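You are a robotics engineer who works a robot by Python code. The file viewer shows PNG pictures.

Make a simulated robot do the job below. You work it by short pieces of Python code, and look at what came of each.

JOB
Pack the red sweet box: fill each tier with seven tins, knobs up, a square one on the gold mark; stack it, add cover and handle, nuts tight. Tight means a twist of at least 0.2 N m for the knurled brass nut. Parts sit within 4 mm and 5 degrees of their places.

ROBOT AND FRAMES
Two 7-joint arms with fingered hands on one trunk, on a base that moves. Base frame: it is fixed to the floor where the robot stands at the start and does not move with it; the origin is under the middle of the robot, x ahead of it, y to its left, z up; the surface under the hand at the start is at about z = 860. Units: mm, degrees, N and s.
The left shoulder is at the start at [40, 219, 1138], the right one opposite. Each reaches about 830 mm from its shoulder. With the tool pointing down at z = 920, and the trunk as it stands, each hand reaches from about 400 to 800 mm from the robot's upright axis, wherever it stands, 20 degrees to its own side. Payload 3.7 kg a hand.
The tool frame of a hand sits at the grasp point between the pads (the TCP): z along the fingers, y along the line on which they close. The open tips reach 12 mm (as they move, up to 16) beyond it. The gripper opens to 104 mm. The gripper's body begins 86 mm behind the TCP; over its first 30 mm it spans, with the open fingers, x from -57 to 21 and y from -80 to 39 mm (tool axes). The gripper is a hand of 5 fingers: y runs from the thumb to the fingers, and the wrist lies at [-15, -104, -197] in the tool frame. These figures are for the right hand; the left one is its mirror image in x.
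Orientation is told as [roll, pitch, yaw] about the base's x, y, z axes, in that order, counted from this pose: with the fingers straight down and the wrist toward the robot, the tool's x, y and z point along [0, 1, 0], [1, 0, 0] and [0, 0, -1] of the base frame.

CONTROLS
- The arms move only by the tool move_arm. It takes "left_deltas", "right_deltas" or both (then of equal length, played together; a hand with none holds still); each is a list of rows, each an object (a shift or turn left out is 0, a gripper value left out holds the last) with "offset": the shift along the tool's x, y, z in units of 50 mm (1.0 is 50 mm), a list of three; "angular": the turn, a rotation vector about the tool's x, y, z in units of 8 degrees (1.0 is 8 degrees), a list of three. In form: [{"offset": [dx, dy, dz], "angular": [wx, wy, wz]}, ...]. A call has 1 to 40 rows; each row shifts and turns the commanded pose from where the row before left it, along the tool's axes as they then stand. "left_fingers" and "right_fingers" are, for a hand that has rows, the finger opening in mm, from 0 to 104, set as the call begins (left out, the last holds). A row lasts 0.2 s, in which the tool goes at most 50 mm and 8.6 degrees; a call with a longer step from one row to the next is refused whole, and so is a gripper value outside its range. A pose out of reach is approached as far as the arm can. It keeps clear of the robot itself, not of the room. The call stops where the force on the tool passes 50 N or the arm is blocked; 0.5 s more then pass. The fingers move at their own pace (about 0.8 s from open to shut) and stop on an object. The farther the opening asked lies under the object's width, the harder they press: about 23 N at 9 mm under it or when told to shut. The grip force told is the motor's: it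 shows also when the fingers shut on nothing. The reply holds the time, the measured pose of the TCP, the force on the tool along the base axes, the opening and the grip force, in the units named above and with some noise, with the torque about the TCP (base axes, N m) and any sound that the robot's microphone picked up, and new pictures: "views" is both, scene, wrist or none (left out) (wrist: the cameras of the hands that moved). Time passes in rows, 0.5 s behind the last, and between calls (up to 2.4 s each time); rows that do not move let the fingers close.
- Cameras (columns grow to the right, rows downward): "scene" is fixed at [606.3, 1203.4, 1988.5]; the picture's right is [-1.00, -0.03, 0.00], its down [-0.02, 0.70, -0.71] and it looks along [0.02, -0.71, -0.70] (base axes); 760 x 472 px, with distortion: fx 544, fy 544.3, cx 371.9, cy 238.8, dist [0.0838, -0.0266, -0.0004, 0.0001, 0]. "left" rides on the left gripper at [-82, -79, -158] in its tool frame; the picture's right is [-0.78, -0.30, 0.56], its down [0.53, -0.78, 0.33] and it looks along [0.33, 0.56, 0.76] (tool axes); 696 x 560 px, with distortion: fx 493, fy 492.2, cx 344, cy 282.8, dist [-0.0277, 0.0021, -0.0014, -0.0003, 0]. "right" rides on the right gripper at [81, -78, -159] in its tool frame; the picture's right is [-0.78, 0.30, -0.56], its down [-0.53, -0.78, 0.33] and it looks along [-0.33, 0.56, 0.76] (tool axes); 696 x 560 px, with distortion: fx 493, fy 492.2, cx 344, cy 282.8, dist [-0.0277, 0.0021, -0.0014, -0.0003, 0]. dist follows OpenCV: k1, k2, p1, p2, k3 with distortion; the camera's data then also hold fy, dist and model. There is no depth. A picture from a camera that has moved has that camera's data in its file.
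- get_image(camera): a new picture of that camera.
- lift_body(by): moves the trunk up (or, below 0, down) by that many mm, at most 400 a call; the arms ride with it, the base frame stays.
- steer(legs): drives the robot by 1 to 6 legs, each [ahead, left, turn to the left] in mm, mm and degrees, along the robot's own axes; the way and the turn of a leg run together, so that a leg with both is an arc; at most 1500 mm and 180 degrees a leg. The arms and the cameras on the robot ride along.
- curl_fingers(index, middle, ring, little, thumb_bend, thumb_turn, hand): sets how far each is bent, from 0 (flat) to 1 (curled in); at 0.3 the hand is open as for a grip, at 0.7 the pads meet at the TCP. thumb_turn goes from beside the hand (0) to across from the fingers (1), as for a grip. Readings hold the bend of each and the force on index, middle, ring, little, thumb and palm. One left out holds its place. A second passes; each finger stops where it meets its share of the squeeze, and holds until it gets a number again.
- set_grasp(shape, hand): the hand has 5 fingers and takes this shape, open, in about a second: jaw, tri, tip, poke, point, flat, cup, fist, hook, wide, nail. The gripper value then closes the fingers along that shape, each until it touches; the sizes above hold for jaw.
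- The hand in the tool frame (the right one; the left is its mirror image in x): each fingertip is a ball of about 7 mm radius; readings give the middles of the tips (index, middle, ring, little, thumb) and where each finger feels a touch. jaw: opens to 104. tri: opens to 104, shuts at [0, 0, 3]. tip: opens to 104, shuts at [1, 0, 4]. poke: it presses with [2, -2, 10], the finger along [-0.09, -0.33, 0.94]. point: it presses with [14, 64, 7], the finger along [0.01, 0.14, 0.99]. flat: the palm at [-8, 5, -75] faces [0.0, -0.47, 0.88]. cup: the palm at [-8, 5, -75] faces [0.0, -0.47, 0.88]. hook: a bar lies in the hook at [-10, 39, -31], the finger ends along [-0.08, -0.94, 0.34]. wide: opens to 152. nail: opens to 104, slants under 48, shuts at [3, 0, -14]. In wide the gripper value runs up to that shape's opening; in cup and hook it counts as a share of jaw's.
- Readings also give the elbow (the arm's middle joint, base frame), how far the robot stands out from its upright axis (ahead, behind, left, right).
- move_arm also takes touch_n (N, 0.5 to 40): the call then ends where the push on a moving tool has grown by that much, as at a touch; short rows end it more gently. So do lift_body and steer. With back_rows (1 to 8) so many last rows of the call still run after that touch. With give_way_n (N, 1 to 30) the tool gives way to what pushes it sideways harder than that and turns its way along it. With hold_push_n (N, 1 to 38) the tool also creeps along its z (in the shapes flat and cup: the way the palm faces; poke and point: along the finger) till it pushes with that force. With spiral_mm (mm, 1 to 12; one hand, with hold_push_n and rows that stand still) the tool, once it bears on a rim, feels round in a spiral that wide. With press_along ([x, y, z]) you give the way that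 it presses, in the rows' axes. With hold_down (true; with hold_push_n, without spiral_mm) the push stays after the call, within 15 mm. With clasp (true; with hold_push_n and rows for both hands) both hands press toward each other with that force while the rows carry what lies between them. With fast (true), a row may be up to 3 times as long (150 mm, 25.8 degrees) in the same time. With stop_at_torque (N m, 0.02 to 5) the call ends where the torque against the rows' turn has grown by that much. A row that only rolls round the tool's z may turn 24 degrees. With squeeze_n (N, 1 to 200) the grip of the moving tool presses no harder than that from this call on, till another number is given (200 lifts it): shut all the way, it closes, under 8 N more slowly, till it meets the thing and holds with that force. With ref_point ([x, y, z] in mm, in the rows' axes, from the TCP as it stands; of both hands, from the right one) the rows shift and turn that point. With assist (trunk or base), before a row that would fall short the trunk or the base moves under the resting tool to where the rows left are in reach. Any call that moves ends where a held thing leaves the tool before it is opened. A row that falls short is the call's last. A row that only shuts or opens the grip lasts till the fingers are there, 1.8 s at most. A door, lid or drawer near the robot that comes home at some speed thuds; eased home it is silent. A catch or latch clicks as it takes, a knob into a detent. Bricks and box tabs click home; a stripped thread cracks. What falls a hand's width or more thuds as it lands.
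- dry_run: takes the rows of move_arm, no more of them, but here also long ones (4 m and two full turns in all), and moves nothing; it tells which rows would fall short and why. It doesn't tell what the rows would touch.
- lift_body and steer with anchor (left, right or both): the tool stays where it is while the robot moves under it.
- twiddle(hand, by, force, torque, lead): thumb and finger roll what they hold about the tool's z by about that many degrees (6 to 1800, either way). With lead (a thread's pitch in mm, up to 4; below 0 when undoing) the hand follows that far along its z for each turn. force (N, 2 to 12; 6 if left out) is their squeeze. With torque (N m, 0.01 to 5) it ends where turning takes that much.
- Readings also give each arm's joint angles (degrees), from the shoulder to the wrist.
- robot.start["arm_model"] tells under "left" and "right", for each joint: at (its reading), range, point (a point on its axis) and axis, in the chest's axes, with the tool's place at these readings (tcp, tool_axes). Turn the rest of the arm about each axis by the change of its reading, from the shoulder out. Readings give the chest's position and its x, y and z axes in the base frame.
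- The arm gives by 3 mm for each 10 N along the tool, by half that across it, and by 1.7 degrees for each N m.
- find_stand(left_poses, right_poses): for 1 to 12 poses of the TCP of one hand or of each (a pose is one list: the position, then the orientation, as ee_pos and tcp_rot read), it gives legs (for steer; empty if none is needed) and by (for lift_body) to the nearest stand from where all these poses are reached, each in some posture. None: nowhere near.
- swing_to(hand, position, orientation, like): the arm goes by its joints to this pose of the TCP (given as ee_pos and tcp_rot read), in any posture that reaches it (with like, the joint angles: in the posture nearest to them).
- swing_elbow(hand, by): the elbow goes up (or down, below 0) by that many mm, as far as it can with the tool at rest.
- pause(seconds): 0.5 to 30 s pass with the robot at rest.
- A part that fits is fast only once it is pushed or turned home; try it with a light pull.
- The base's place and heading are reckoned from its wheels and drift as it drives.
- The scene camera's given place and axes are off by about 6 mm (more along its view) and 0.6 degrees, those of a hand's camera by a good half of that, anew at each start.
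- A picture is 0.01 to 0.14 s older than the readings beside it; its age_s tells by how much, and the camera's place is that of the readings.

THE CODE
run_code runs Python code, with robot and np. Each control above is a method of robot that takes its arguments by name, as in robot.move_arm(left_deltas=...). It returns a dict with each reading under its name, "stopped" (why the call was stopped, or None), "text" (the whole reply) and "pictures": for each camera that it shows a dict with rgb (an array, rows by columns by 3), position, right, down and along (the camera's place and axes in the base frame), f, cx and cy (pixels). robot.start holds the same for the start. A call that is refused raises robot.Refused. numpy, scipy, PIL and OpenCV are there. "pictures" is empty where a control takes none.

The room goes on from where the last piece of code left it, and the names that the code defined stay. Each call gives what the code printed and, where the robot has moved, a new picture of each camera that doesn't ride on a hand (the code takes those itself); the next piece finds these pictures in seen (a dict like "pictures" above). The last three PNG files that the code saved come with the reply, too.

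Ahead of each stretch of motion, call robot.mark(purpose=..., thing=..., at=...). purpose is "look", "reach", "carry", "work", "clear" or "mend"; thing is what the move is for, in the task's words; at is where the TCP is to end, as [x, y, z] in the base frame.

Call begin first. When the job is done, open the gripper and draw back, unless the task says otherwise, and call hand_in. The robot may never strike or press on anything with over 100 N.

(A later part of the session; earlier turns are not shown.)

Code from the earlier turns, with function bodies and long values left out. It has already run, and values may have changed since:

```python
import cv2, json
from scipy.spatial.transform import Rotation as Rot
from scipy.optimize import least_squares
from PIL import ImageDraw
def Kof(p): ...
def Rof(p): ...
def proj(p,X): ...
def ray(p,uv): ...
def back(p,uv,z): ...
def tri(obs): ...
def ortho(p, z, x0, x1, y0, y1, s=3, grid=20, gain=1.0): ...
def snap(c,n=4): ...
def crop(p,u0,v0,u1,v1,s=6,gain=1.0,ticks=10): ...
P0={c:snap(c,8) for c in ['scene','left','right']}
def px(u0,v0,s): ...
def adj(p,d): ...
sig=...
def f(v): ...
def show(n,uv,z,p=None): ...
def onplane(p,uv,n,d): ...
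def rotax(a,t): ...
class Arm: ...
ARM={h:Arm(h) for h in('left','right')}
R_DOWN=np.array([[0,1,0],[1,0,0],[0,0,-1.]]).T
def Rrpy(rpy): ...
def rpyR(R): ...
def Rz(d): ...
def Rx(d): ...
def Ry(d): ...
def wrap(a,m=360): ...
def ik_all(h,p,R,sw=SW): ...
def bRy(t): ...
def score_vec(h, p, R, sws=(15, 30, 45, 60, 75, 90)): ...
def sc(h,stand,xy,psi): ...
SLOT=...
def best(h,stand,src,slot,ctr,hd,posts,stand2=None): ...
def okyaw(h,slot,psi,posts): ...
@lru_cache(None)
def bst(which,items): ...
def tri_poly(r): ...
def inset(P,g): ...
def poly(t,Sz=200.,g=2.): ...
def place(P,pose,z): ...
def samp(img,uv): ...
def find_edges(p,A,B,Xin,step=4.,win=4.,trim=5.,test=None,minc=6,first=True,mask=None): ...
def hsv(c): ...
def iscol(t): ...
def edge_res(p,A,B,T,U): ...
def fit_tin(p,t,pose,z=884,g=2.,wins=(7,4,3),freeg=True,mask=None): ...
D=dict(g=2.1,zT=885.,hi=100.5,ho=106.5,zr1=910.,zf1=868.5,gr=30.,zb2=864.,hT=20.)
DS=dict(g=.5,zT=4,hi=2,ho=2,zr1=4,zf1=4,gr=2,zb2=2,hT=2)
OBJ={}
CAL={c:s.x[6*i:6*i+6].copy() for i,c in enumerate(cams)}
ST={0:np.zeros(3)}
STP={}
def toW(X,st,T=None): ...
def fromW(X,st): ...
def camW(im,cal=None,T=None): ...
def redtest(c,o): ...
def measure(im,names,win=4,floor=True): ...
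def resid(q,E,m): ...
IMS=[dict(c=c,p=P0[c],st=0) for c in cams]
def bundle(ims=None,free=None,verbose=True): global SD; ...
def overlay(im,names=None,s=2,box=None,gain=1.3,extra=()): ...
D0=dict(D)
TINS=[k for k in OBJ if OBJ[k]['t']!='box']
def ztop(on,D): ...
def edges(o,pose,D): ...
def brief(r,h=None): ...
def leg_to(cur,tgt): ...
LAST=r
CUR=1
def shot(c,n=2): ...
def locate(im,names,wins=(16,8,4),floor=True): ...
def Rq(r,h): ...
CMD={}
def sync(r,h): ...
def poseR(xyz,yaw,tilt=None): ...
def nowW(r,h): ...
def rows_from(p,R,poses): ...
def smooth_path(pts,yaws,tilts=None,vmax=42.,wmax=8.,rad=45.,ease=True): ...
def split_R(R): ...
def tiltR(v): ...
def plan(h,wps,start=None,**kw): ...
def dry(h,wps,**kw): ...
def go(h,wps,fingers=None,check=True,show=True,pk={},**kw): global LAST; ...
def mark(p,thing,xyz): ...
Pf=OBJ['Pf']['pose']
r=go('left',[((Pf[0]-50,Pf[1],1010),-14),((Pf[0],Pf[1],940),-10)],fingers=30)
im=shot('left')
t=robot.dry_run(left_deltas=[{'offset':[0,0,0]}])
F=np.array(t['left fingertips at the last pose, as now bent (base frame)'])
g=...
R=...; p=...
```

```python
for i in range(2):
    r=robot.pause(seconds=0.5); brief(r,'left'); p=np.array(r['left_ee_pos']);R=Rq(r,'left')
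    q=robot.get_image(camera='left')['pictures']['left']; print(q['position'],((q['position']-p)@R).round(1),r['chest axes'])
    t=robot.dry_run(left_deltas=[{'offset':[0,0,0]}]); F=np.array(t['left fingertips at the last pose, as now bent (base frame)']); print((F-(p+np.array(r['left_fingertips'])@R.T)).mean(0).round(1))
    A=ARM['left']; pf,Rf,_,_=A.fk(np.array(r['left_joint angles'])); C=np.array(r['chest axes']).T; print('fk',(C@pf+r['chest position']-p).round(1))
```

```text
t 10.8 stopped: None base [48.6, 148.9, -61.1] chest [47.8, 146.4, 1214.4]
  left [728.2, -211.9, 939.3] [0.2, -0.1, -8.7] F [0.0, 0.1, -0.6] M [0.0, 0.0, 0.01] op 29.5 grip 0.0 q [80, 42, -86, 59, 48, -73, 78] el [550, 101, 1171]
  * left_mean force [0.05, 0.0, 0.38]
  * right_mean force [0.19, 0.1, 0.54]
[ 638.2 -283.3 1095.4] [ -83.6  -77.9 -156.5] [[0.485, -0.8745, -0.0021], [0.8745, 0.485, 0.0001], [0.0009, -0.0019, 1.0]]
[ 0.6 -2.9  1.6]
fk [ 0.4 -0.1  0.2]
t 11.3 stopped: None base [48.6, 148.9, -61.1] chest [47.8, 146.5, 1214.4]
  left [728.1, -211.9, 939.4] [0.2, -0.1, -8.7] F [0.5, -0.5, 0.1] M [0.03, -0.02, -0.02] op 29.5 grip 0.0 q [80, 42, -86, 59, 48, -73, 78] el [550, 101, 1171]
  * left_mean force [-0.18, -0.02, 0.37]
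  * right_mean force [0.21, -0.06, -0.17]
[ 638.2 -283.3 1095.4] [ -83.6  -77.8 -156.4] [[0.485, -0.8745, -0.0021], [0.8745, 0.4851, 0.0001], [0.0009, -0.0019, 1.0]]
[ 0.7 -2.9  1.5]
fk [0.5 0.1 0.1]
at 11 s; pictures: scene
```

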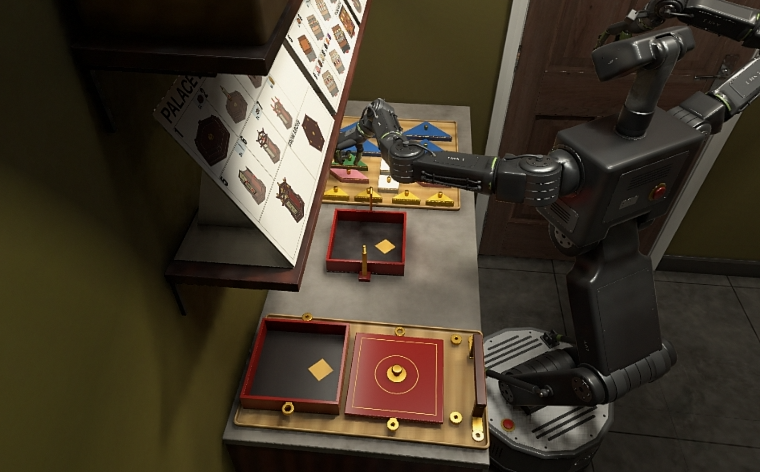

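```python
q=IMS[3]['p']; p=np.array([310.3,-278.4,1261.1]);R=Rrpy([0.1,0.0,-61.0]); print('after drive',((q['position']-p)@R).round(1),(Rof(q)@R).round(3).tolist())
LAST=r
MN={'left':(np.array([-82,-79,-158.]),),'right':(np.array([81,-78,-159.]),)}
p=np.array(r['left_ee_pos']);R=Rq(r,'left'); tips=p+np.array(r['left_fingertips'])@R.T
I=crop(im['p'],280,260,460,480,s=6,gain=1.6); d=ImageDraw.Draw(I)
for nm,q,off,col in (('given',im['p'],0,'red'),('given+dry',im['p'],np.array([.7,-2.9,1.5]),'yellow'),('cal',adj(im['p'],CAL['left']),0,'cyan')):
    for T_ in tips[[0,1,4]]+off:
        u=(proj(q,T_)-[280,260]+.5)*6; rr=7*493/((T_-q['position'])@q['along'])*6; d.ellipse([u[0]-rr,u[1]-rr,u[0]+rr,u[1]+rr],outline=col)
I.save('l.png')
```

```text
after drive [ -81.4  -78.5 -158.7] [[-0.775, -0.297, 0.557], [0.535, -0.778, 0.33], [0.335, 0.554, 0.762]]
at 11 s; pictures: l.png
```

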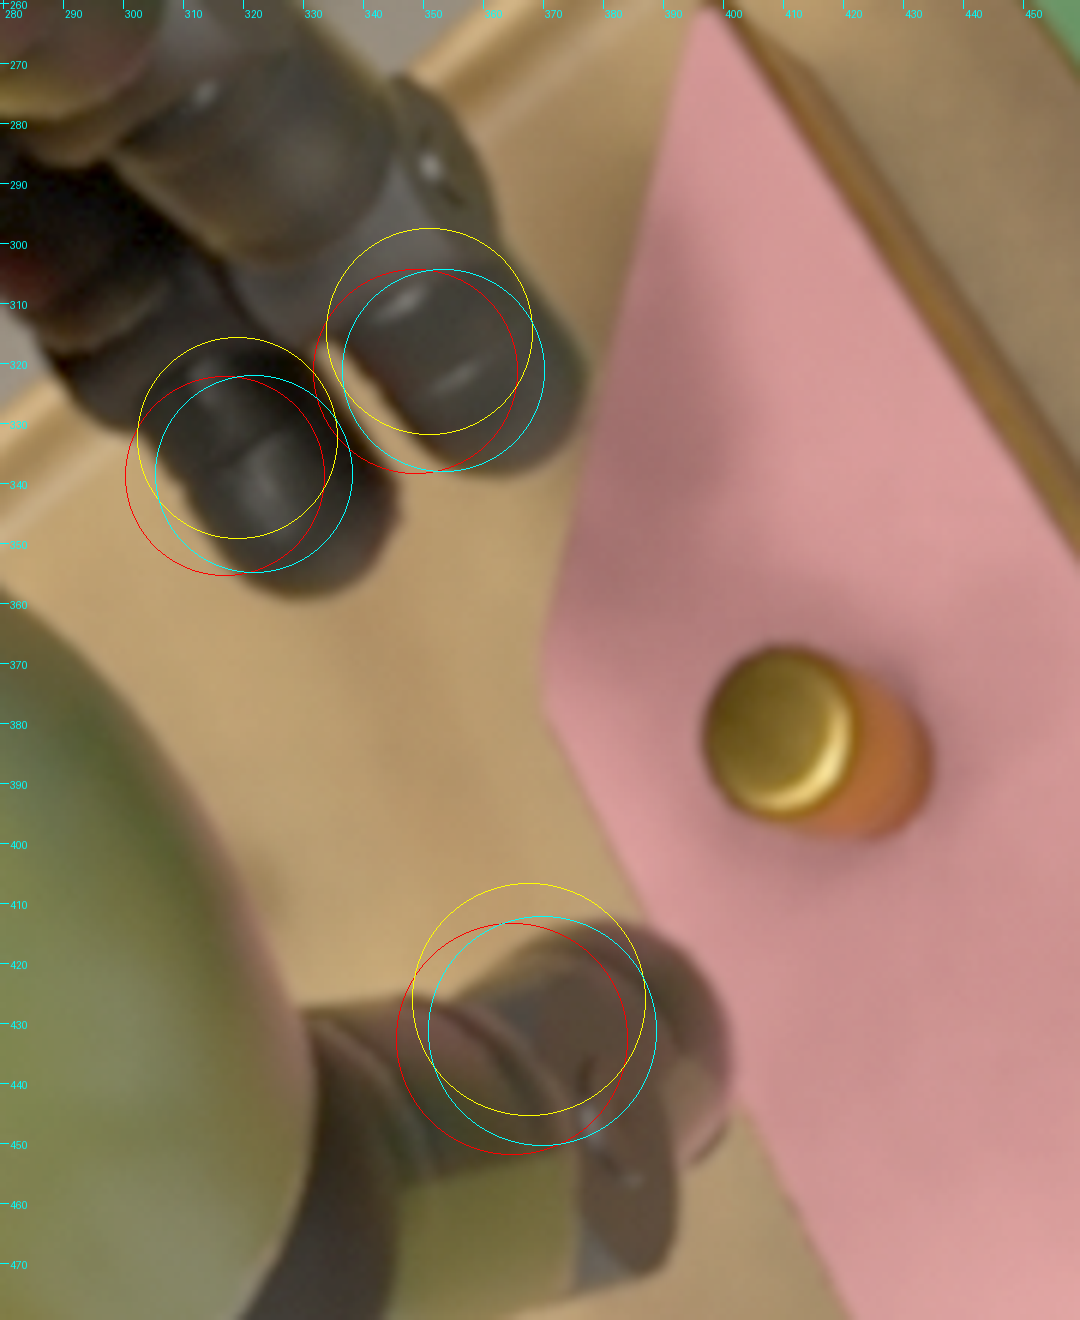

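```python
import inspect,textwrap
NOM={'left':np.array([-81.5,-78.5,-158.5]),'right':np.array([81.5,-78.5,-158.5])}
_ax=np.array([[-0.7757,-0.2962,0.5573],[0.535,-0.777,0.332],[0.3347,0.5557,0.761]]); u_,s_,vt_=np.linalg.svd(_ax); _ax=u_@vt_
AX={'left':_ax,'right':np.diag([-1,1,1.])@_ax@np.diag([-1,1,1.])}
def toolcam(h,p,cal=None):
    q=dict(p); q['position']=NOM[h].copy(); q['right'],q['down'],q['along']=AX[h]; return adj(q,CAL[h] if cal is None else cal)
print(AX['right'].round(3))
ob=np.array([(361.3,323),(330,343.5),(382,432)]); tp=np.array(r['left_fingertips'])[[0,1,4]]
for cal in (np.zeros(6),CAL['left']):
    q=toolcam('left',im['p'],cal); print((ob-proj(q,tp)).round(1), [ (back(q,o,z_)).round(1) for o,z_ in zip(ob,(4,4,3))])
CALP={c:(np.zeros(6),sig[c]) for c in CAL}
NS=np.array([1.3,1.3,1.3,.07,.07,.07])
def bundle(ims=None,free=None,verbose=True,its=3):
    ims=[im for im in (IMS if ims is None else ims) if im.get('m')]
    blocks=[('cal',c) for c in CAL]+[('st',k) for k in ST if k]+[('D',k) for k in D]+[('o',k) for k in OBJ if any(k in im['m'] for im in ims)]+[('n',i) for i,im in enumerate(ims) if im['c']!='scene']
    if free is not None: blocks=[b for b in blocks if free(b)]
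    def get(b): return {'cal':lambda:CAL[b[1]],'st':lambda:ST[b[1]],'D':lambda:np.array([D[b[1]]]),'o':lambda:OBJ[b[1]]['pose'],'n':lambda:ims[b[1]].get('n',np.zeros(6))}[b[0]]().astype(float).copy()
    def put(b,v):
        if b[0]=='cal': CAL[b[1]]=v
        elif b[0]=='st': ST[b[1]]=v
        elif b[0]=='D': D[b[1]]=float(v[0])
        elif b[0]=='o': OBJ[b[1]]['pose']=v
        else: ims[b[1]]['n']=v
    def prior(b):
        if b[0]=='cal': return CALP[b[1]]
        if b[0]=='st': return STP.get(b[1],np.zeros(3)),np.array([15,15,2.])
        if b[0]=='D': return np.array([D0[b[1]]]),np.array([DS[b[1]]])
        if b[0]=='o': return OBJ[b[1]]['p0'],np.array([10,10,5.])
        return np.zeros(6),NS
    cache={}
    def Eof(k):
        if k not in cache: cache[k]=edges(OBJ[k],OBJ[k]['pose'],D)
        return cache[k]
    def rim(im,only=None):
        q=camW(im); return {k:resid(q,Eof(k),m) for k,m in im['m'].items() if only in(None,k)}
    off=np.cumsum([0]+[len(get(b)) for b in blocks]); rows={};n=0
    for i,im in enumerate(ims):
        for k,m in im['m'].items(): rows[i,k]=slice(n,n+len(m)); n+=len(m)
    w0=np.concatenate([m[:,4]/(.4 if im['c']!='scene' else .3)*(0.6 if OBJ[k]['t']=='box' else 1) for im in ims for k,m in im['m'].items()])
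    for it in range(its):
        cache.clear(); r=np.concatenate([v for im in ims for v in rim(im).values()]); J=np.zeros((n,off[-1]))
        for bi,b in enumerate(blocks):
            v=get(b); aff=[i for i,im in enumerate(ims) if (b[0]=='cal' and im['c']==b[1]) or (b[0]=='st' and im['st']==b[1] and im['c']!='scene') or b[0]=='D' or (b[0]=='o' and b[1] in im['m']) or (b[0]=='n' and b[1]==i)]
            for a in range(len(v)):
                u=v.copy(); u[a]+=.01; put(b,u)
                if b[0]=='D': cache.clear()
                if b[0]=='o': cache.pop(b[1],None)
                for i in aff:
                    for k,x in rim(ims[i],b[1] if b[0]=='o' else None).items(): J[rows[i,k],off[bi]+a]=(x-r[rows[i,k]])/.01
            put(b,v)
            if b[0]=='D': cache.clear()
            if b[0]=='o': cache.pop(b[1],None)
        x=np.concatenate([get(b) for b in blocks]); x0=np.concatenate([prior(b)[0] for b in blocks]); ps=np.concatenate([prior(b)[1] for b in blocks]); dx=np.zeros(len(x))
        for k_ in range(14):
            w=w0/np.sqrt(1+((r+J@dx)*w0/1.5)**2) if (k_ or it) else w0/np.sqrt(1+abs(r)*w0/3)
            H=(J*w[:,None]**2).T@J+np.diag(1/ps**2); dx=-np.linalg.solve(H,J.T@(w*w*r)+(x-x0)/ps**2)
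        for bi,b in enumerate(blocks): put(b,(x+dx)[off[bi]:off[bi+1]])
        if abs(dx).max()<.5: break
    sd=np.sqrt(np.diag(np.linalg.inv(H))); global SD; SD={b:sd[off[i]:off[i+1]] for i,b in enumerate(blocks)}
    r=r+J@dx
    for (i,k),sl in rows.items(): ims[i].setdefault('r',{})[k]=r[sl]
    if verbose:
        print('n',n,'med',np.median(abs(r)).round(2),'>1px',(abs(r)>1).sum())
        for b in blocks:
            if (b[0]=='cal' and b[1]!='scene') or b==('st',CUR): print(b,get(b).round(2),SD[b].round(2))
        print({k:round(v,2) for k,v in D.items()})
def camW(im,cal=None,T=None):
    q=adj(im['p'],(CAL[im['c']]+im.get('n',0)) if cal is None else cal)
    if im['c']!='scene':
        T=ST[im['st']] if T is None else T; q['position']=toW(q['position'],im['st'],T); R=Rz(T[2])
        for k in('right','down','along'): q[k]=R@q[k]
    return q
def shot(c,n=2):
    im=dict(c=c,p=snap(c,n),st=CUR)
    if c!='scene': im['tcp']=(np.array(LAST[c+'_ee_pos'],float),Rq(LAST,c))
    return im
def handW(im):
    q=camW(im); t=toolcam(im['c'],im['p']); R=Rof(q).T@Rof(t); return q['position']-R@t['position'],R
def pnp(im,names,wins=(10,5,3),floor=True):
    for w in wins:
        measure(im,names,win=w,floor=floor); bundle([im],free=lambda b:b[0]=='n',verbose=False)
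im['tcp']=(np.array(r['left_ee_pos']),Rq(r,'left'))
pnp(im,['Pf','Gf','Bf1','Y2']); IMS.append(im); bundle()
for i in IMS[1:]: print(i['c'],i['n'].round(2))
print(handW(im)[0].round(1),rpyR(handW(im)[1]).round(2),toW(im['tcp'][0],1).round(1),OBJ['Pf']['pose'].round(2))
q=camW(im); print('knob top',[back(q,np.array([409.,381.5]),z).round(1) for z in (900,902,904)], 'dia',(26*np.linalg.norm(q['position']-[720,-231,902])/493))
overlay(im,s=2).save('l.png')
```

```text
[[-0.776  0.296 -0.557]
 [-0.535 -0.777  0.332]
 [-0.335  0.556  0.761]]
[[6.1 3.5]
 [6.4 6.6]
 [9.8 2.3]] [array([-10.9,  18.4,   4. ]), array([ 5.9, 18.3,  4. ]), array([ -3.4, -25.6,   3. ])]
[[1.4 3.6]
 [1.7 6.9]
 [4.9 3.6]] [array([-8.9, 19.6,  4. ]), array([ 8.1, 19.4,  4. ]), array([ -1.4, -25.2,   3. ])]
n 330 med 0.11 >1px 11
('cal', 'left') [-3.12 -0.3  -1.74 -0.16 -0.21  0.12] [1.44 1.39 1.63 0.11 0.11 0.12]
('cal', 'right') [ 0.76  0.82  4.13  0.02  0.04 -0.26] [1.64 1.59 1.87 0.12 0.13 0.12]
('st', 1) [ 0.24  2.85 -1.25] [1.97 2.03 0.12]
{'g': 2.28, 'zT': 884.7, 'hi': 100.6, 'ho': 107.12, 'zr1': 908.25, 'zf1': 866.63, 'gr': 30.28, 'zb2': 864.38, 'hT': 20.0, 'z0': 860.06}
left [-0.43  0.31 -0.24  0.01  0.01 -0.  ]
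right [ 0.27  0.29  0.57  0.    0.   -0.03]
left [ 0.47 -0.43  0.6  -0.04 -0.05  0.02]
left [-1.12  0.02 -0.6   0.01  0.02 -0.01]
[ 720.5 -225.2  938.2] [ 0.23 -0.1  -9.91] [ 720.3 -223.8  939.4] [ 721.12 -231.42   -3.27]
knob top [array([ 721.4, -230.9,  900. ]), array([ 720.4, -231.5,  902. ]), array([ 719.5, -232.1,  904. ])] dia 11.887451088503102
at 11 s; pictures: l.png
```

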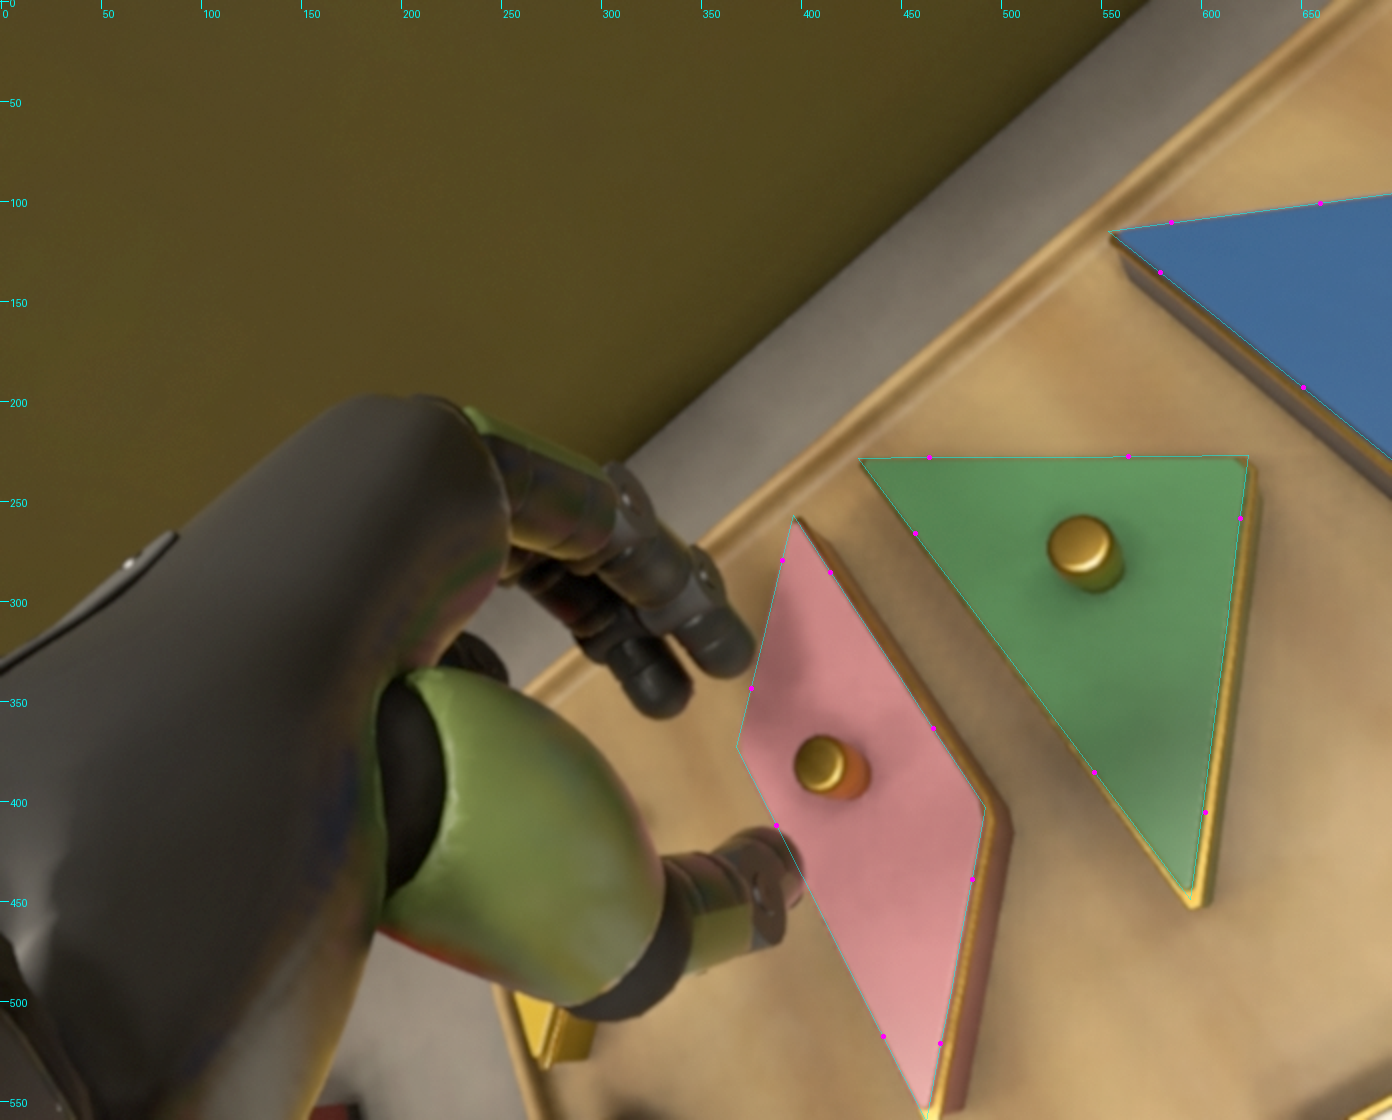

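```python
CALP['left']=(np.array([-3.9,-1.3,0,0,0,0]),np.array([.8,.8,3.5,.22,.22,.22])); bundle()
def adopt(im):
    "take the camera's estimate of the hand as its commanded pose"
    p,R=handW(im); h=im['c']; pc,Rc=CMD[h]; pr=fromW(p,CUR); Rr=Rz(-ST[CUR][2])@R
    print('  adopt',(pr-pc).round(1),np.degrees(Rot.from_matrix(Rr@Rc.T).as_rotvec()).round(2),'vs reading',(pr-im['tcp'][0]).round(1),'n',im['n'].round(1)[:3])
    CMD[h]=(pr,Rr)
KT={'left':np.array([0,1.2]),'right':np.array([0,1.2])}   # knob in the tool frame
def overknob(h,k,yaw,dz):
    o=OBJ[k]; R=Rz(yaw)@R_DOWN
    return np.r_[o['pose'][:2]-(R@np.r_[KT[h],0])[:2],ztop(o['on'],D)+dz]
def still(h,fingers,n=1,**kw):
    global LAST
    LAST=robot.move_arm(**{h+'_deltas':[{}]*n,h+'_fingers':fingers},**kw); r=LAST; brief(r,h); print('  tips',r[h+'_fingertips'][0],r[h+'_fingertips'][1],r[h+'_fingertips'][4],'ff',r[h+'_finger forces']); return r
adopt(im)
r=go('left',[(overknob('left','Pf',-10,26),-10),(overknob('left','Pf',-10,14),-10)],pk=dict(vmax=14,rad=8))
im1=shot('left'); pnp(im1,['Pf','Gf','Bf1']); print(handW(im1)[0].round(1),overknob('left','Pf',-10,14).round(1),im1['n'].round(1))
crop(im1['p'],250,230,500,500,s=3,gain=1.4).save('l.png')
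```

```text
n 330 med 0.11 >1px 11
('cal', 'left') [-4.15 -1.18 -1.79 -0.13 -0.23  0.12] [0.74 0.73 1.63 0.11 0.11 0.12]
('cal', 'right') [ 1.1   0.46  3.89  0.    0.05 -0.25] [1.58 1.54 1.82 0.12 0.13 0.12]
('st', 1) [-0.04  3.08 -1.25] [1.9  1.99 0.12]
{'g': 2.27, 'zT': 885.17, 'hi': 100.62, 'ho': 107.13, 'zr1': 908.76, 'zf1': 867.1, 'gr': 30.29, 'zb2': 864.41, 'hT': 20.0, 'z0': 860.43}
  adopt [-0.  4. -2.] [ 0.21 -0.13  0.04] vs reading [ 0.2 -1.6 -1.4] n [-0.8  0.  -0.5]
t 12.6 stopped: None base [48.6, 148.9, -61.1] chest [47.8, 146.3, 1217.4]
  left [729.6, -220.4, 901.3] [-0.4, 0.3, -8.8] F [1.0, 0.2, -0.7] M [-0.01, 0.0, 0.03] op 29.5 grip 0.1 q [76, 39, -87, 54, 48, -68, 78] el [538, 86, 1160]
  * left joints allow a turn about the tool's z of [80.0, -30.0]
  err [ 0.9 -1.   2.1] [-0.35  0.36 -0.05] tips [-8.6, 21.8, 4.6] [7.6, 22.5, 3.6] [-0.1, -23.2, 2.8] ff [0.1, 0.0, 0.1, 0.0, 0.0, 0.0]
[ 720.5 -232.3  900. ] [ 720.5 -231.   899.2] [-0.5 -0.7 -0.4  0.   0.  -0. ]
at 13 s; pictures: scene, l.png
```

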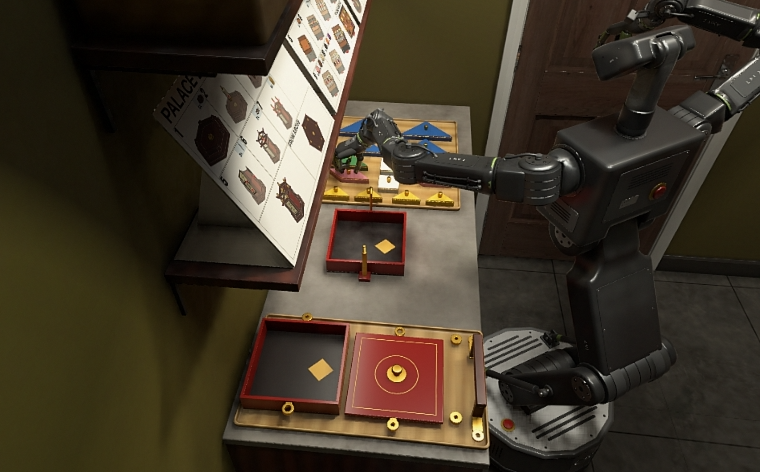

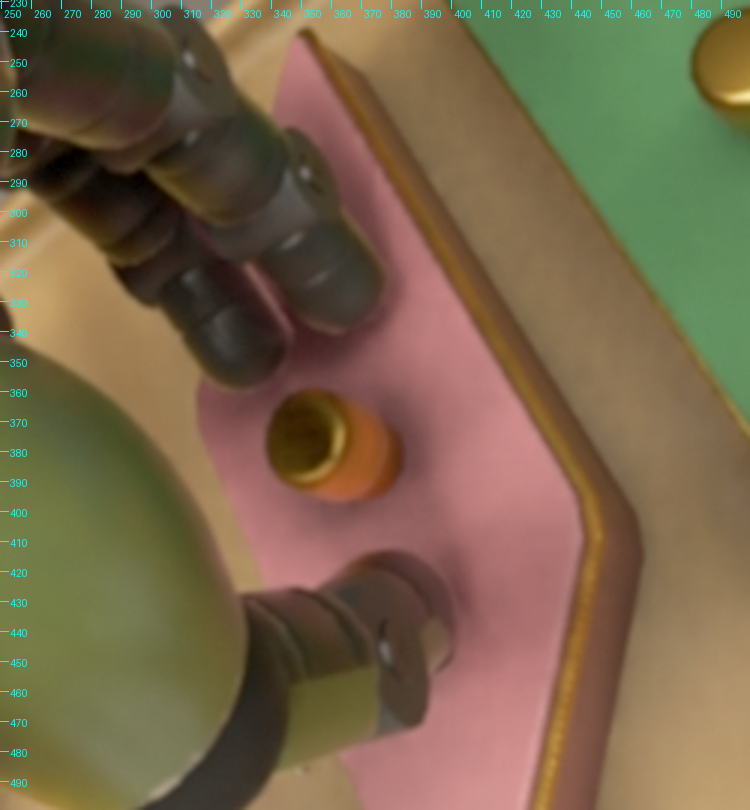

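```python
IMS.append(im1)
r=still('left',0,squeeze_n=12)
im2=shot('left'); crop(im2['p'],250,230,500,500,s=3,gain=1.4).save('l.png')
print({k:v for k,v in r.items() if 'touch' in k or 'bend' in k})
```

```text
t 14.8 stopped: None base [48.6, 148.9, -61.1] chest [47.9, 146.3, 1217.4]
  left [730.1, -219.6, 902.1] [-0.2, 0.2, -8.6] F [0.4, 0.3, 0.3] M [0.03, 0.01, 0.01] op 4.8 grip 10.1 q [76, 39, -87, 54, 48, -68, 78] el [542, 89, 1159]
  * left_mean force [0.17, 0.01, 0.07]
  * left_touch [[-4.7, 3.8, 4.0], [6.0, 5.5, 4.7], None, None, [0.1, -6.6, 2.2]]
  * right_mean force [-0.05, 0.09, -0.02]
  * left joints allow a turn about the tool's z of [80.0, -30.0]
  tips [-8.7, 7.5, 3.8] [7.8, 9.9, 3.4] [-0.1, -11.0, 3.1] ff [5.1, 8.2, 0.0, 0.1, 9.6, 0.0]
{'left_bend': [0.7, 0.68, 1.0, 1.0, 0.67, 1.0], 'left_touch': [[-4.7, 3.8, 4.0], [6.0, 5.5, 4.7], None, None, [0.1, -6.6, 2.2]], 'right_bend': [0.31, 0.3, 0.95, 0.96, 0.3, 0.97]}
at 15 s; pictures: scene, l.png
```

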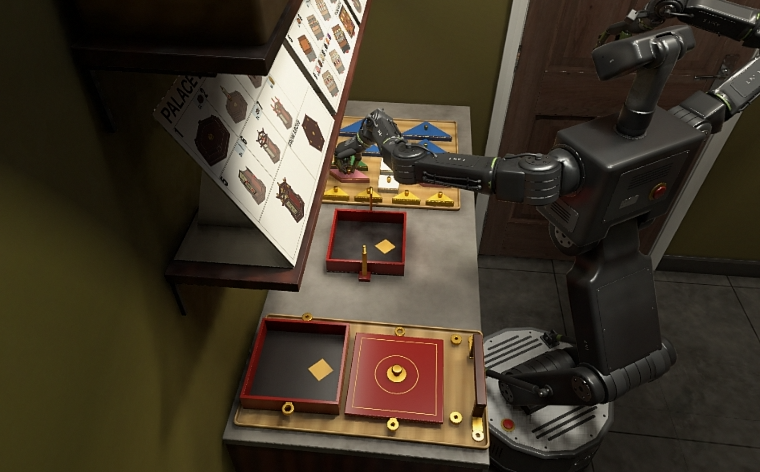

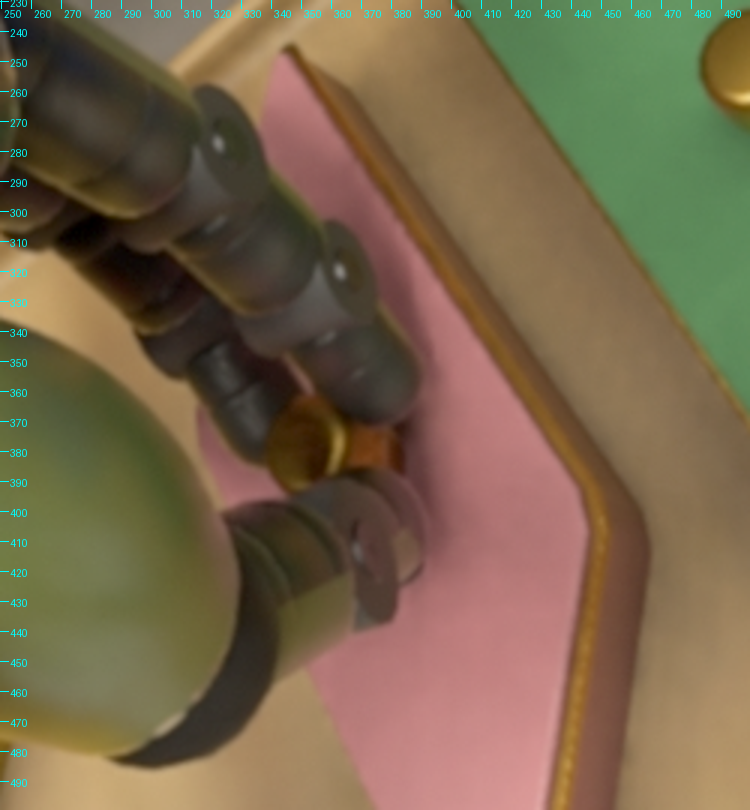

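```python
HELD={}
def fit_held(im,wins=(8,4,2.5),verbose=True,tsig=1.5):
    h=im['c']; H=HELD[h]; q=toolcam(h,im['p']); V0=np.c_[poly(H['t'],200,D['g']),np.zeros(3 if H['t'] in'BGY' else 4)]; n=len(V0); x=np.zeros(6); piv=np.array([0,0,10.])
    def pose(x):
        R=H['R']@tiltR(x[3:]); return H['p']+H['R']@(piv+x[:3])-R@piv,R
    for w in wins:
        p,R=pose(x); V=V0@R.T+p; M=[find_edges(q,V[i],V[(i+1)%n],V.mean(0),step=2.5,win=w,test=iscol(H['t']),minc=4) for i in range(n)]
        def f(x):
            p,R=pose(x); V=V0@R.T+p
            return np.concatenate([edge_res(q,V[i],V[(i+1)%n],*M[i])/.3 for i in range(n) if len(M[i][0])]+[x/np.array([1.2,1.2,.5,tsig,tsig,6])*1.7])
        s=least_squares(f,x,loss='soft_l1' if w>3 else 'cauchy',f_scale=2 if w>3 else 1.5); x=s.x
    H['p'],H['R']=pose(x); H['V']=V0@H['R'].T+H['p']; im['held']=(H['p'].copy(),H['R'].copy())
    if verbose: print('  held shift',x.round(2),'pts',[len(m[0]) for m in M],'med',(np.median(abs(s.fun[:-6]))*.3).round(2),'knob in tool',(H['p']+H['R']@piv).round(1),'tilt',np.degrees(H['R'][:2,2]).round(1))
def grabbed(h,k,im_before):
    p,R=handW(im_before); o=OBJ[k]
    HELD[h]=dict(k=k,t=o['t'],p=R.T@(np.r_[o['pose'][:2],ztop(o['on'],D)]-p),R=R.T@Rz(o['pose'][2])); ONTRAY.remove(k)
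ONTRAY=list(TINS)
ROT={'Sq':45,'M':-45,'S1':90,'S2':180,'L1':0,'L2':-90,'P':0}
def slotpose(cont,sl,rot=None,off=(0,0)):
    b=OBJ[cont]['pose']; return np.r_[b[:2]+Rz(b[2])[:2,:2]@(np.array(SLOT[sl][0])+off),b[2]+(ROT[sl] if rot is None else rot)]
def hand_for(h,pose,z,level=1.0):
    "hand waypoint that puts the held tin's top centre at pose, z"
    H=HELD[h]; R=Rz(pose[2])@H['R'].T; yaw,t=split_R(R); t=t*level; R=Rz(yaw)@tiltR(t)@R_DOWN
    hd=LAST['robot x, y, heading'][2]+(15 if h=='left' else -15)
    return (np.r_[pose[:2],z]-R@H['p'],hd+wrap(yaw-hd),t)
def heldW(im):
    p,R=handW(im); hp,hR=im['held']; Rw=R@hR; return p+R@hp,np.degrees(np.arctan2(Rw[1,0],Rw[0,0])),np.degrees(Rw[:2,2])
def held_mask(im,grow=5):
    H=HELD[im['c']]; q=toolcam(im['c'],im['p']); V=np.r_[H['V'],H['V']-20*H['R'][:,2]]; m=np.zeros(q['rgb'].shape[:2],np.uint8)
    cv2.fillConvexPoly(m,cv2.convexHull(proj(q,V).astype(np.int32)),1); return cv2.dilate(m,np.ones((2*grow+1,2*grow+1),np.uint8))>0
_hm=np.zeros((560,696),np.uint8); cv2.fillPoly(_hm,[np.array([(0,330),(85,262),(175,193),(240,197),(320,230),(365,272),(395,345),(402,440),(385,480),(335,500),(300,515),(195,475),(155,559),(0,559)],np.int32)],1)
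HM={'left':_hm>0,'right':np.roll(_hm[:,::-1],-7,1)>0}
def ov(im,s=2,box=None,names=None):
    ex=[]
    if 'held' in im:
        p,R=handW(im); V=HELD[im['c']]['V']@R.T+p; ex=[np.r_[V,V[:1]]]
    return overlay(im,names,s=s,box=box,extra=ex,gain=1.5)
grabbed('left','Pf',im1); fit_held(im2)
tp=slotpose('box','P'); wp=hand_for('left',tp,D['zr1']+26,level=0); p0=toW(CMD['left'][0],CUR)
mark('carry','pink tin into the lower tier',hand_for('left',tp,ztop('box',D))[0])
r=go('left',[(p0+[0,0,60],-10),(p0+[-10,60,140],-10),(wp[0]+[0,0,90],wp[1]),wp])
im=shot('left'); fit_held(im); im['mask']=HM['left']|held_mask(im); pnp(im,['box']+ONTRAY)
print(heldW(im),tp,im['n'].round(1),{k:len(m)//2 for k,m in im['m'].items()}); ov(im).save('l.png')
```

```text
held shift [-0.99  0.39 -0.18 -0.19  0.31  2.88] pts [19, 20, 34, 5] med 0.08 knob in tool [ 1.5 -0.   5. ] tilt [-0.  -0.1]
t 18.1 stopped: None base [48.6, 148.9, -61.1] chest [48.8, 147.9, 1216.6]
  left [672.5, 16.9, 951.5] [-0.2, 0.2, -10.6] F [-0.6, 0.3, -0.8] M [0.01, 0.0, 0.01] op 4.1 grip 11.7 q [76, 86, -89, 115, 46, -74, 88] el [550, 340, 1210]
  * left_touch [[-4.9, 4.4, 4.4], [6.6, 6.3, 4.1], None, None, [0.0, -4.9, 2.6]]
  * left joints allow a turn about the tool's z of [220.0, -110.0]
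  err [ 0.4 -0.9  1.8] [-0.16  0.23  0.16] tips [-8.7, 7.1, 2.7] [10.0, 10.4, 3.7] [-0.1, -10.4, 2.7] ff [4.6, 8.7, 0.0, 0.1, 10.4, 0.0]
  held shift [ 0.77 -0.16  0.58  0.48  2.15  5.87] pts [18, 21, 34, 2] med 0.1 knob in tool [1.5 0.7 4.4] tilt [-0.   2.1]
(array([670.60825426,   7.22729876, 935.11081126]), np.float64(3.575924469518144), array([ 2.2794294 , -0.24070462])) [669.33070584   8.84616469  -2.43149371] [ 1.  -0.7  1.  -0.   0.  -0. ] {'box': 3, 'Y1': 3, 'Y2': 2}
at 18 s; pictures: scene, l.png
```

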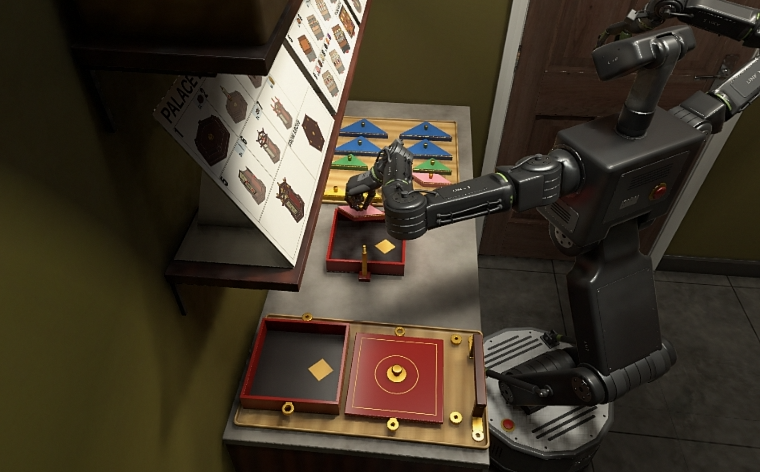

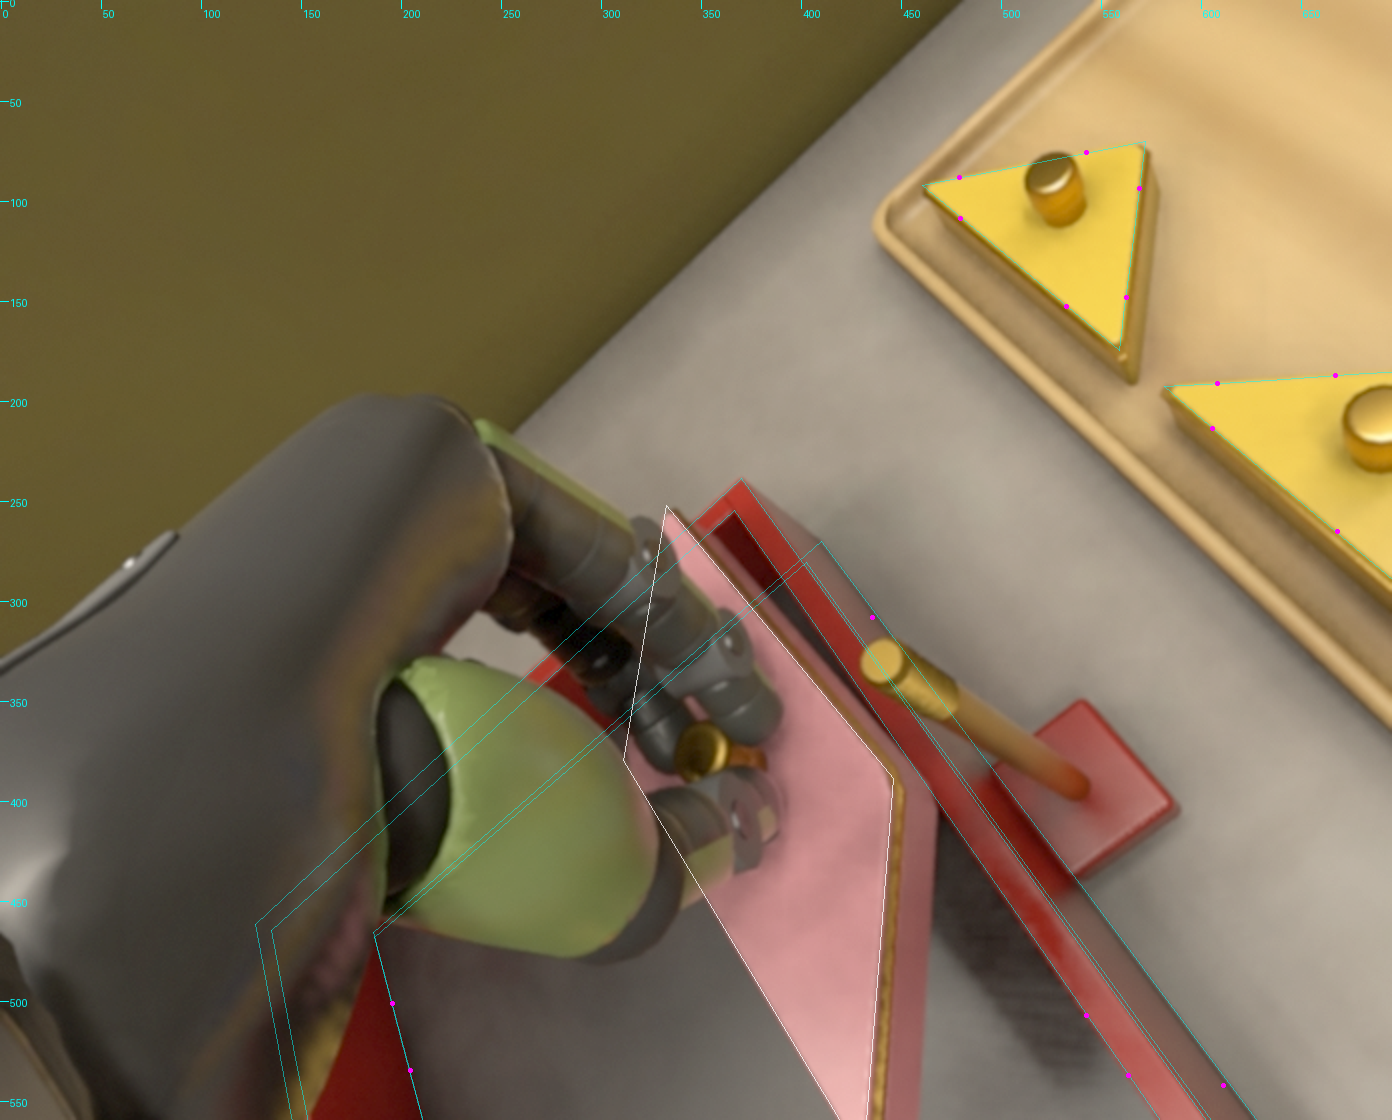

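```python
IMS.append(im); imh=im
im=shot('left'); fit_held(im); fit_held(im,tsig=4); crop(im['p'],280,230,500,480,s=4,gain=1.4).save('l.png')
print(r['left_bend'], im['p']['position'], imh['p']['position'])
```

```text
held shift [-0.02 -0.02  0.09 -0.05  0.06  0.03] pts [18, 21, 34, 2] med 0.1 knob in tool [1.5 0.7 4.3] tilt [0.  2.2]
  held shift [-0.02 -0.    0.05 -0.06  0.04  0.01] pts [18, 21, 34, 2] med 0.1 knob in tool [1.5 0.7 4.3] tilt [0.1 2.2]
[0.7, 0.68, 1.0, 1.0, 0.68, 1.0] [ 580.9  -47.6 1109.7] [ 580.9  -47.6 1109.7]
at 18 s; pictures: l.png
```

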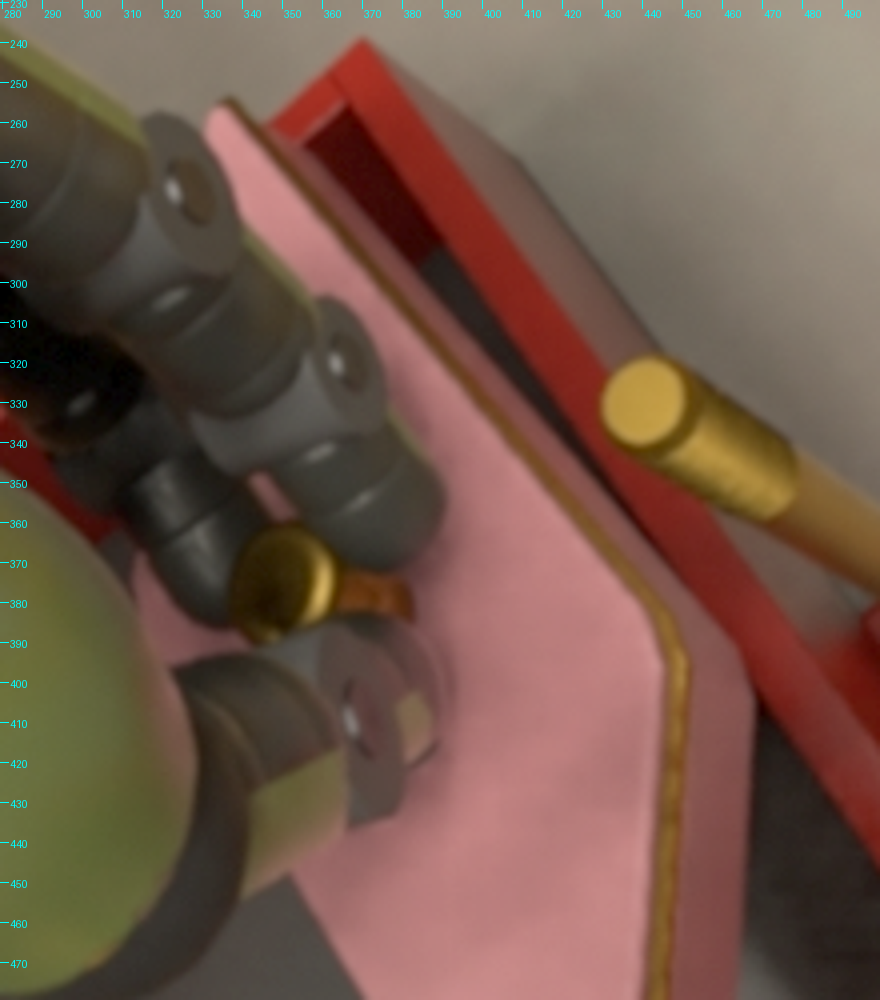

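```python
im=imh; im['held']=(HELD['left']['p'].copy(),HELD['left']['R'].copy())
def adopt(im,gain=1.0,grot=1.0):
    p,R=handW(im); h=im['c']; pc,Rc=CMD[h]; pr=fromW(p,CUR); Rr=Rz(-ST[CUR][2])@R; rv=Rot.from_matrix(Rr@Rc.T).as_rotvec()
    print('  adopt',(pr-pc).round(1),np.degrees(rv).round(2),'vs reading',(pr-im['tcp'][0]).round(1),'n',im['n'].round(1)[:3])
    CMD[h]=(pc+gain*(pr-pc),Rot.from_rotvec(rv*[.3,.3,grot]).as_matrix()@Rc)
def look_held(h,names,floor=True,wins=(8,4,3),keep=True):
    im=shot(h); fit_held(im); im['mask']=HM[h]|held_mask(im); pnp(im,names,wins=wins,floor=floor)
    if keep: IMS.append(im)
    return im
def report(im,tp):
    p,yaw,t=heldW(im); b=Rz(-OBJ['box']['pose'][2])[:2,:2]@(p[:2]-tp[:2])
    print('  tin off',b.round(2),'yaw',round(wrap(yaw-tp[2]),2),'z',p[2].round(1),'tilt',t.round(1),'seen',{k:len(m)//2 for k,m in im['m'].items()},'res',np.round(np.sqrt(np.mean(np.concatenate(list(im['r'][k] for k in im['m']))**2)),2))
adopt(im)
r=go('left',[hand_for('left',tp,D['zr1']+22)],pk=dict(vmax=10,wmax=4))
im=look_held('left',['box']+ONTRAY); report(im,tp)
```

```text
adopt [ 1.  -1.4 -0.2] [-0.24  0.21  0.13] vs reading [ 0.6 -0.5 -2. ] n [ 1.  -0.7  1. ]
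t 19.2 stopped: None base [48.6, 148.9, -61.1] chest [48.8, 148.0, 1216.6]
  left [670.2, 18.9, 946.2] [-0.1, -2.3, -16.8] F [0.8, 0.7, -0.3] M [0.0, 0.02, -0.01] op 4.3 grip 12.0 q [74, 89, -90, 117, 42, -69, 86] el [547, 351, 1211]
  * left_touch [[-3.8, 4.2, 2.6], [7.5, 6.3, 3.7], None, None, [0.7, -5.4, 3.0]]
  * left joints allow a turn about the tool's z of [220.0, -110.0]
  err [-0.9  0.7  1.2] [-0.22 -0.06 -0.14] tips [-8.7, 7.1, 2.7] [10.0, 10.4, 3.7] [-0.1, -10.4, 2.7] ff [4.1, 10.1, 0.1, 0.0, 11.0, 0.0]
  held shift [-0.12  0.3   0.19  0.43  0.03 -1.43] pts [18, 20, 34, 2] med 0.1 knob in tool [1.7 0.5 4.1] tilt [-0.3  2.3]
  tin off [-0.81 -0.15] yaw -1.64 z 930.7 tilt [ 0.  -0.1] seen {'box': 1, 'Y1': 3, 'Y2': 2} res 0.3
at 19 s; pictures: scene
```

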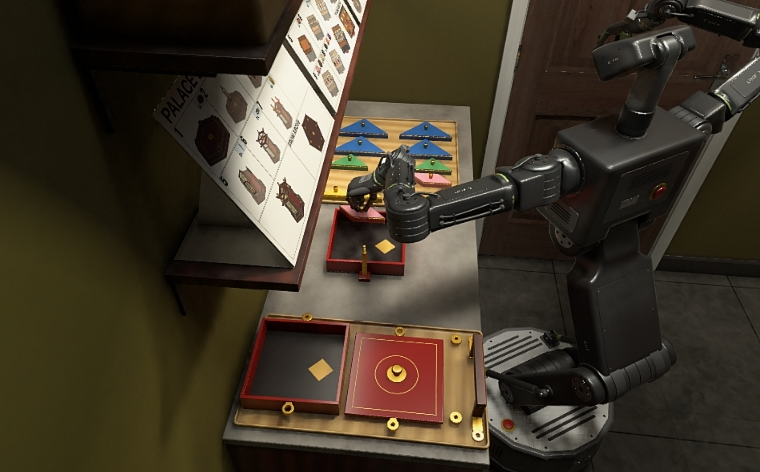

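```python
adopt(im,gain=.6)
r=go('left',[hand_for('left',slotpose('box','P',off=(-.5,.8)),D['zr1']+20),hand_for('left',slotpose('box','P',off=(0,.4)),ztop('box',D)+5)],pk=dict(vmax=12,wmax=3,rad=1),touch_n=4)
im=look_held('left',['box']+ONTRAY); report(im,tp); ov(im).save('l.png')
```

```text
adopt [-0.7 -0.4 -0.2] [-0.3   0.02 -0.21] vs reading [ 0.2 -1.1 -1.4] n [-0.1  0.1  1.8]
t 21.2 stopped: None base [48.6, 148.9, -61.1] chest [48.9, 147.9, 1216.6]
  left [669.8, 18.7, 907.8] [-0.2, -2.1, -15.2] F [0.7, -0.4, -0.4] M [0.03, -0.02, 0.02] op 4.3 grip 12.1 q [70, 86, -92, 115, 37, -66, 92] el [554, 343, 1204]
  * left_touch [[-3.7, 4.0, 2.6], [7.1, 6.1, 3.8], None, None, [0.8, -4.5, 2.9]]
  * left joints allow a turn about the tool's z of [40.0, -110.0]
  err [-1.5  0.4  1.6] [0.17 0.18 0.03] tips [-8.7, 7.1, 2.7] [10.0, 10.4, 3.7] [-0.1, -10.4, 2.7] ff [4.3, 10.0, 0.1, 0.1, 11.1, 0.0]
  held shift [ 0.2   0.11  0.02 -0.16  0.45  0.31] pts [18, 20, 5, 2] med 0.08 knob in tool [1.9 0.7 4. ] tilt [-0.1  2.7]
  tin off [-1.34  0.51] yaw 0.39 z 893.3 tilt [0.5 0.1] seen {'Y1': 3, 'Y2': 2} res 0.4
at 21 s; pictures: scene, l.png
```

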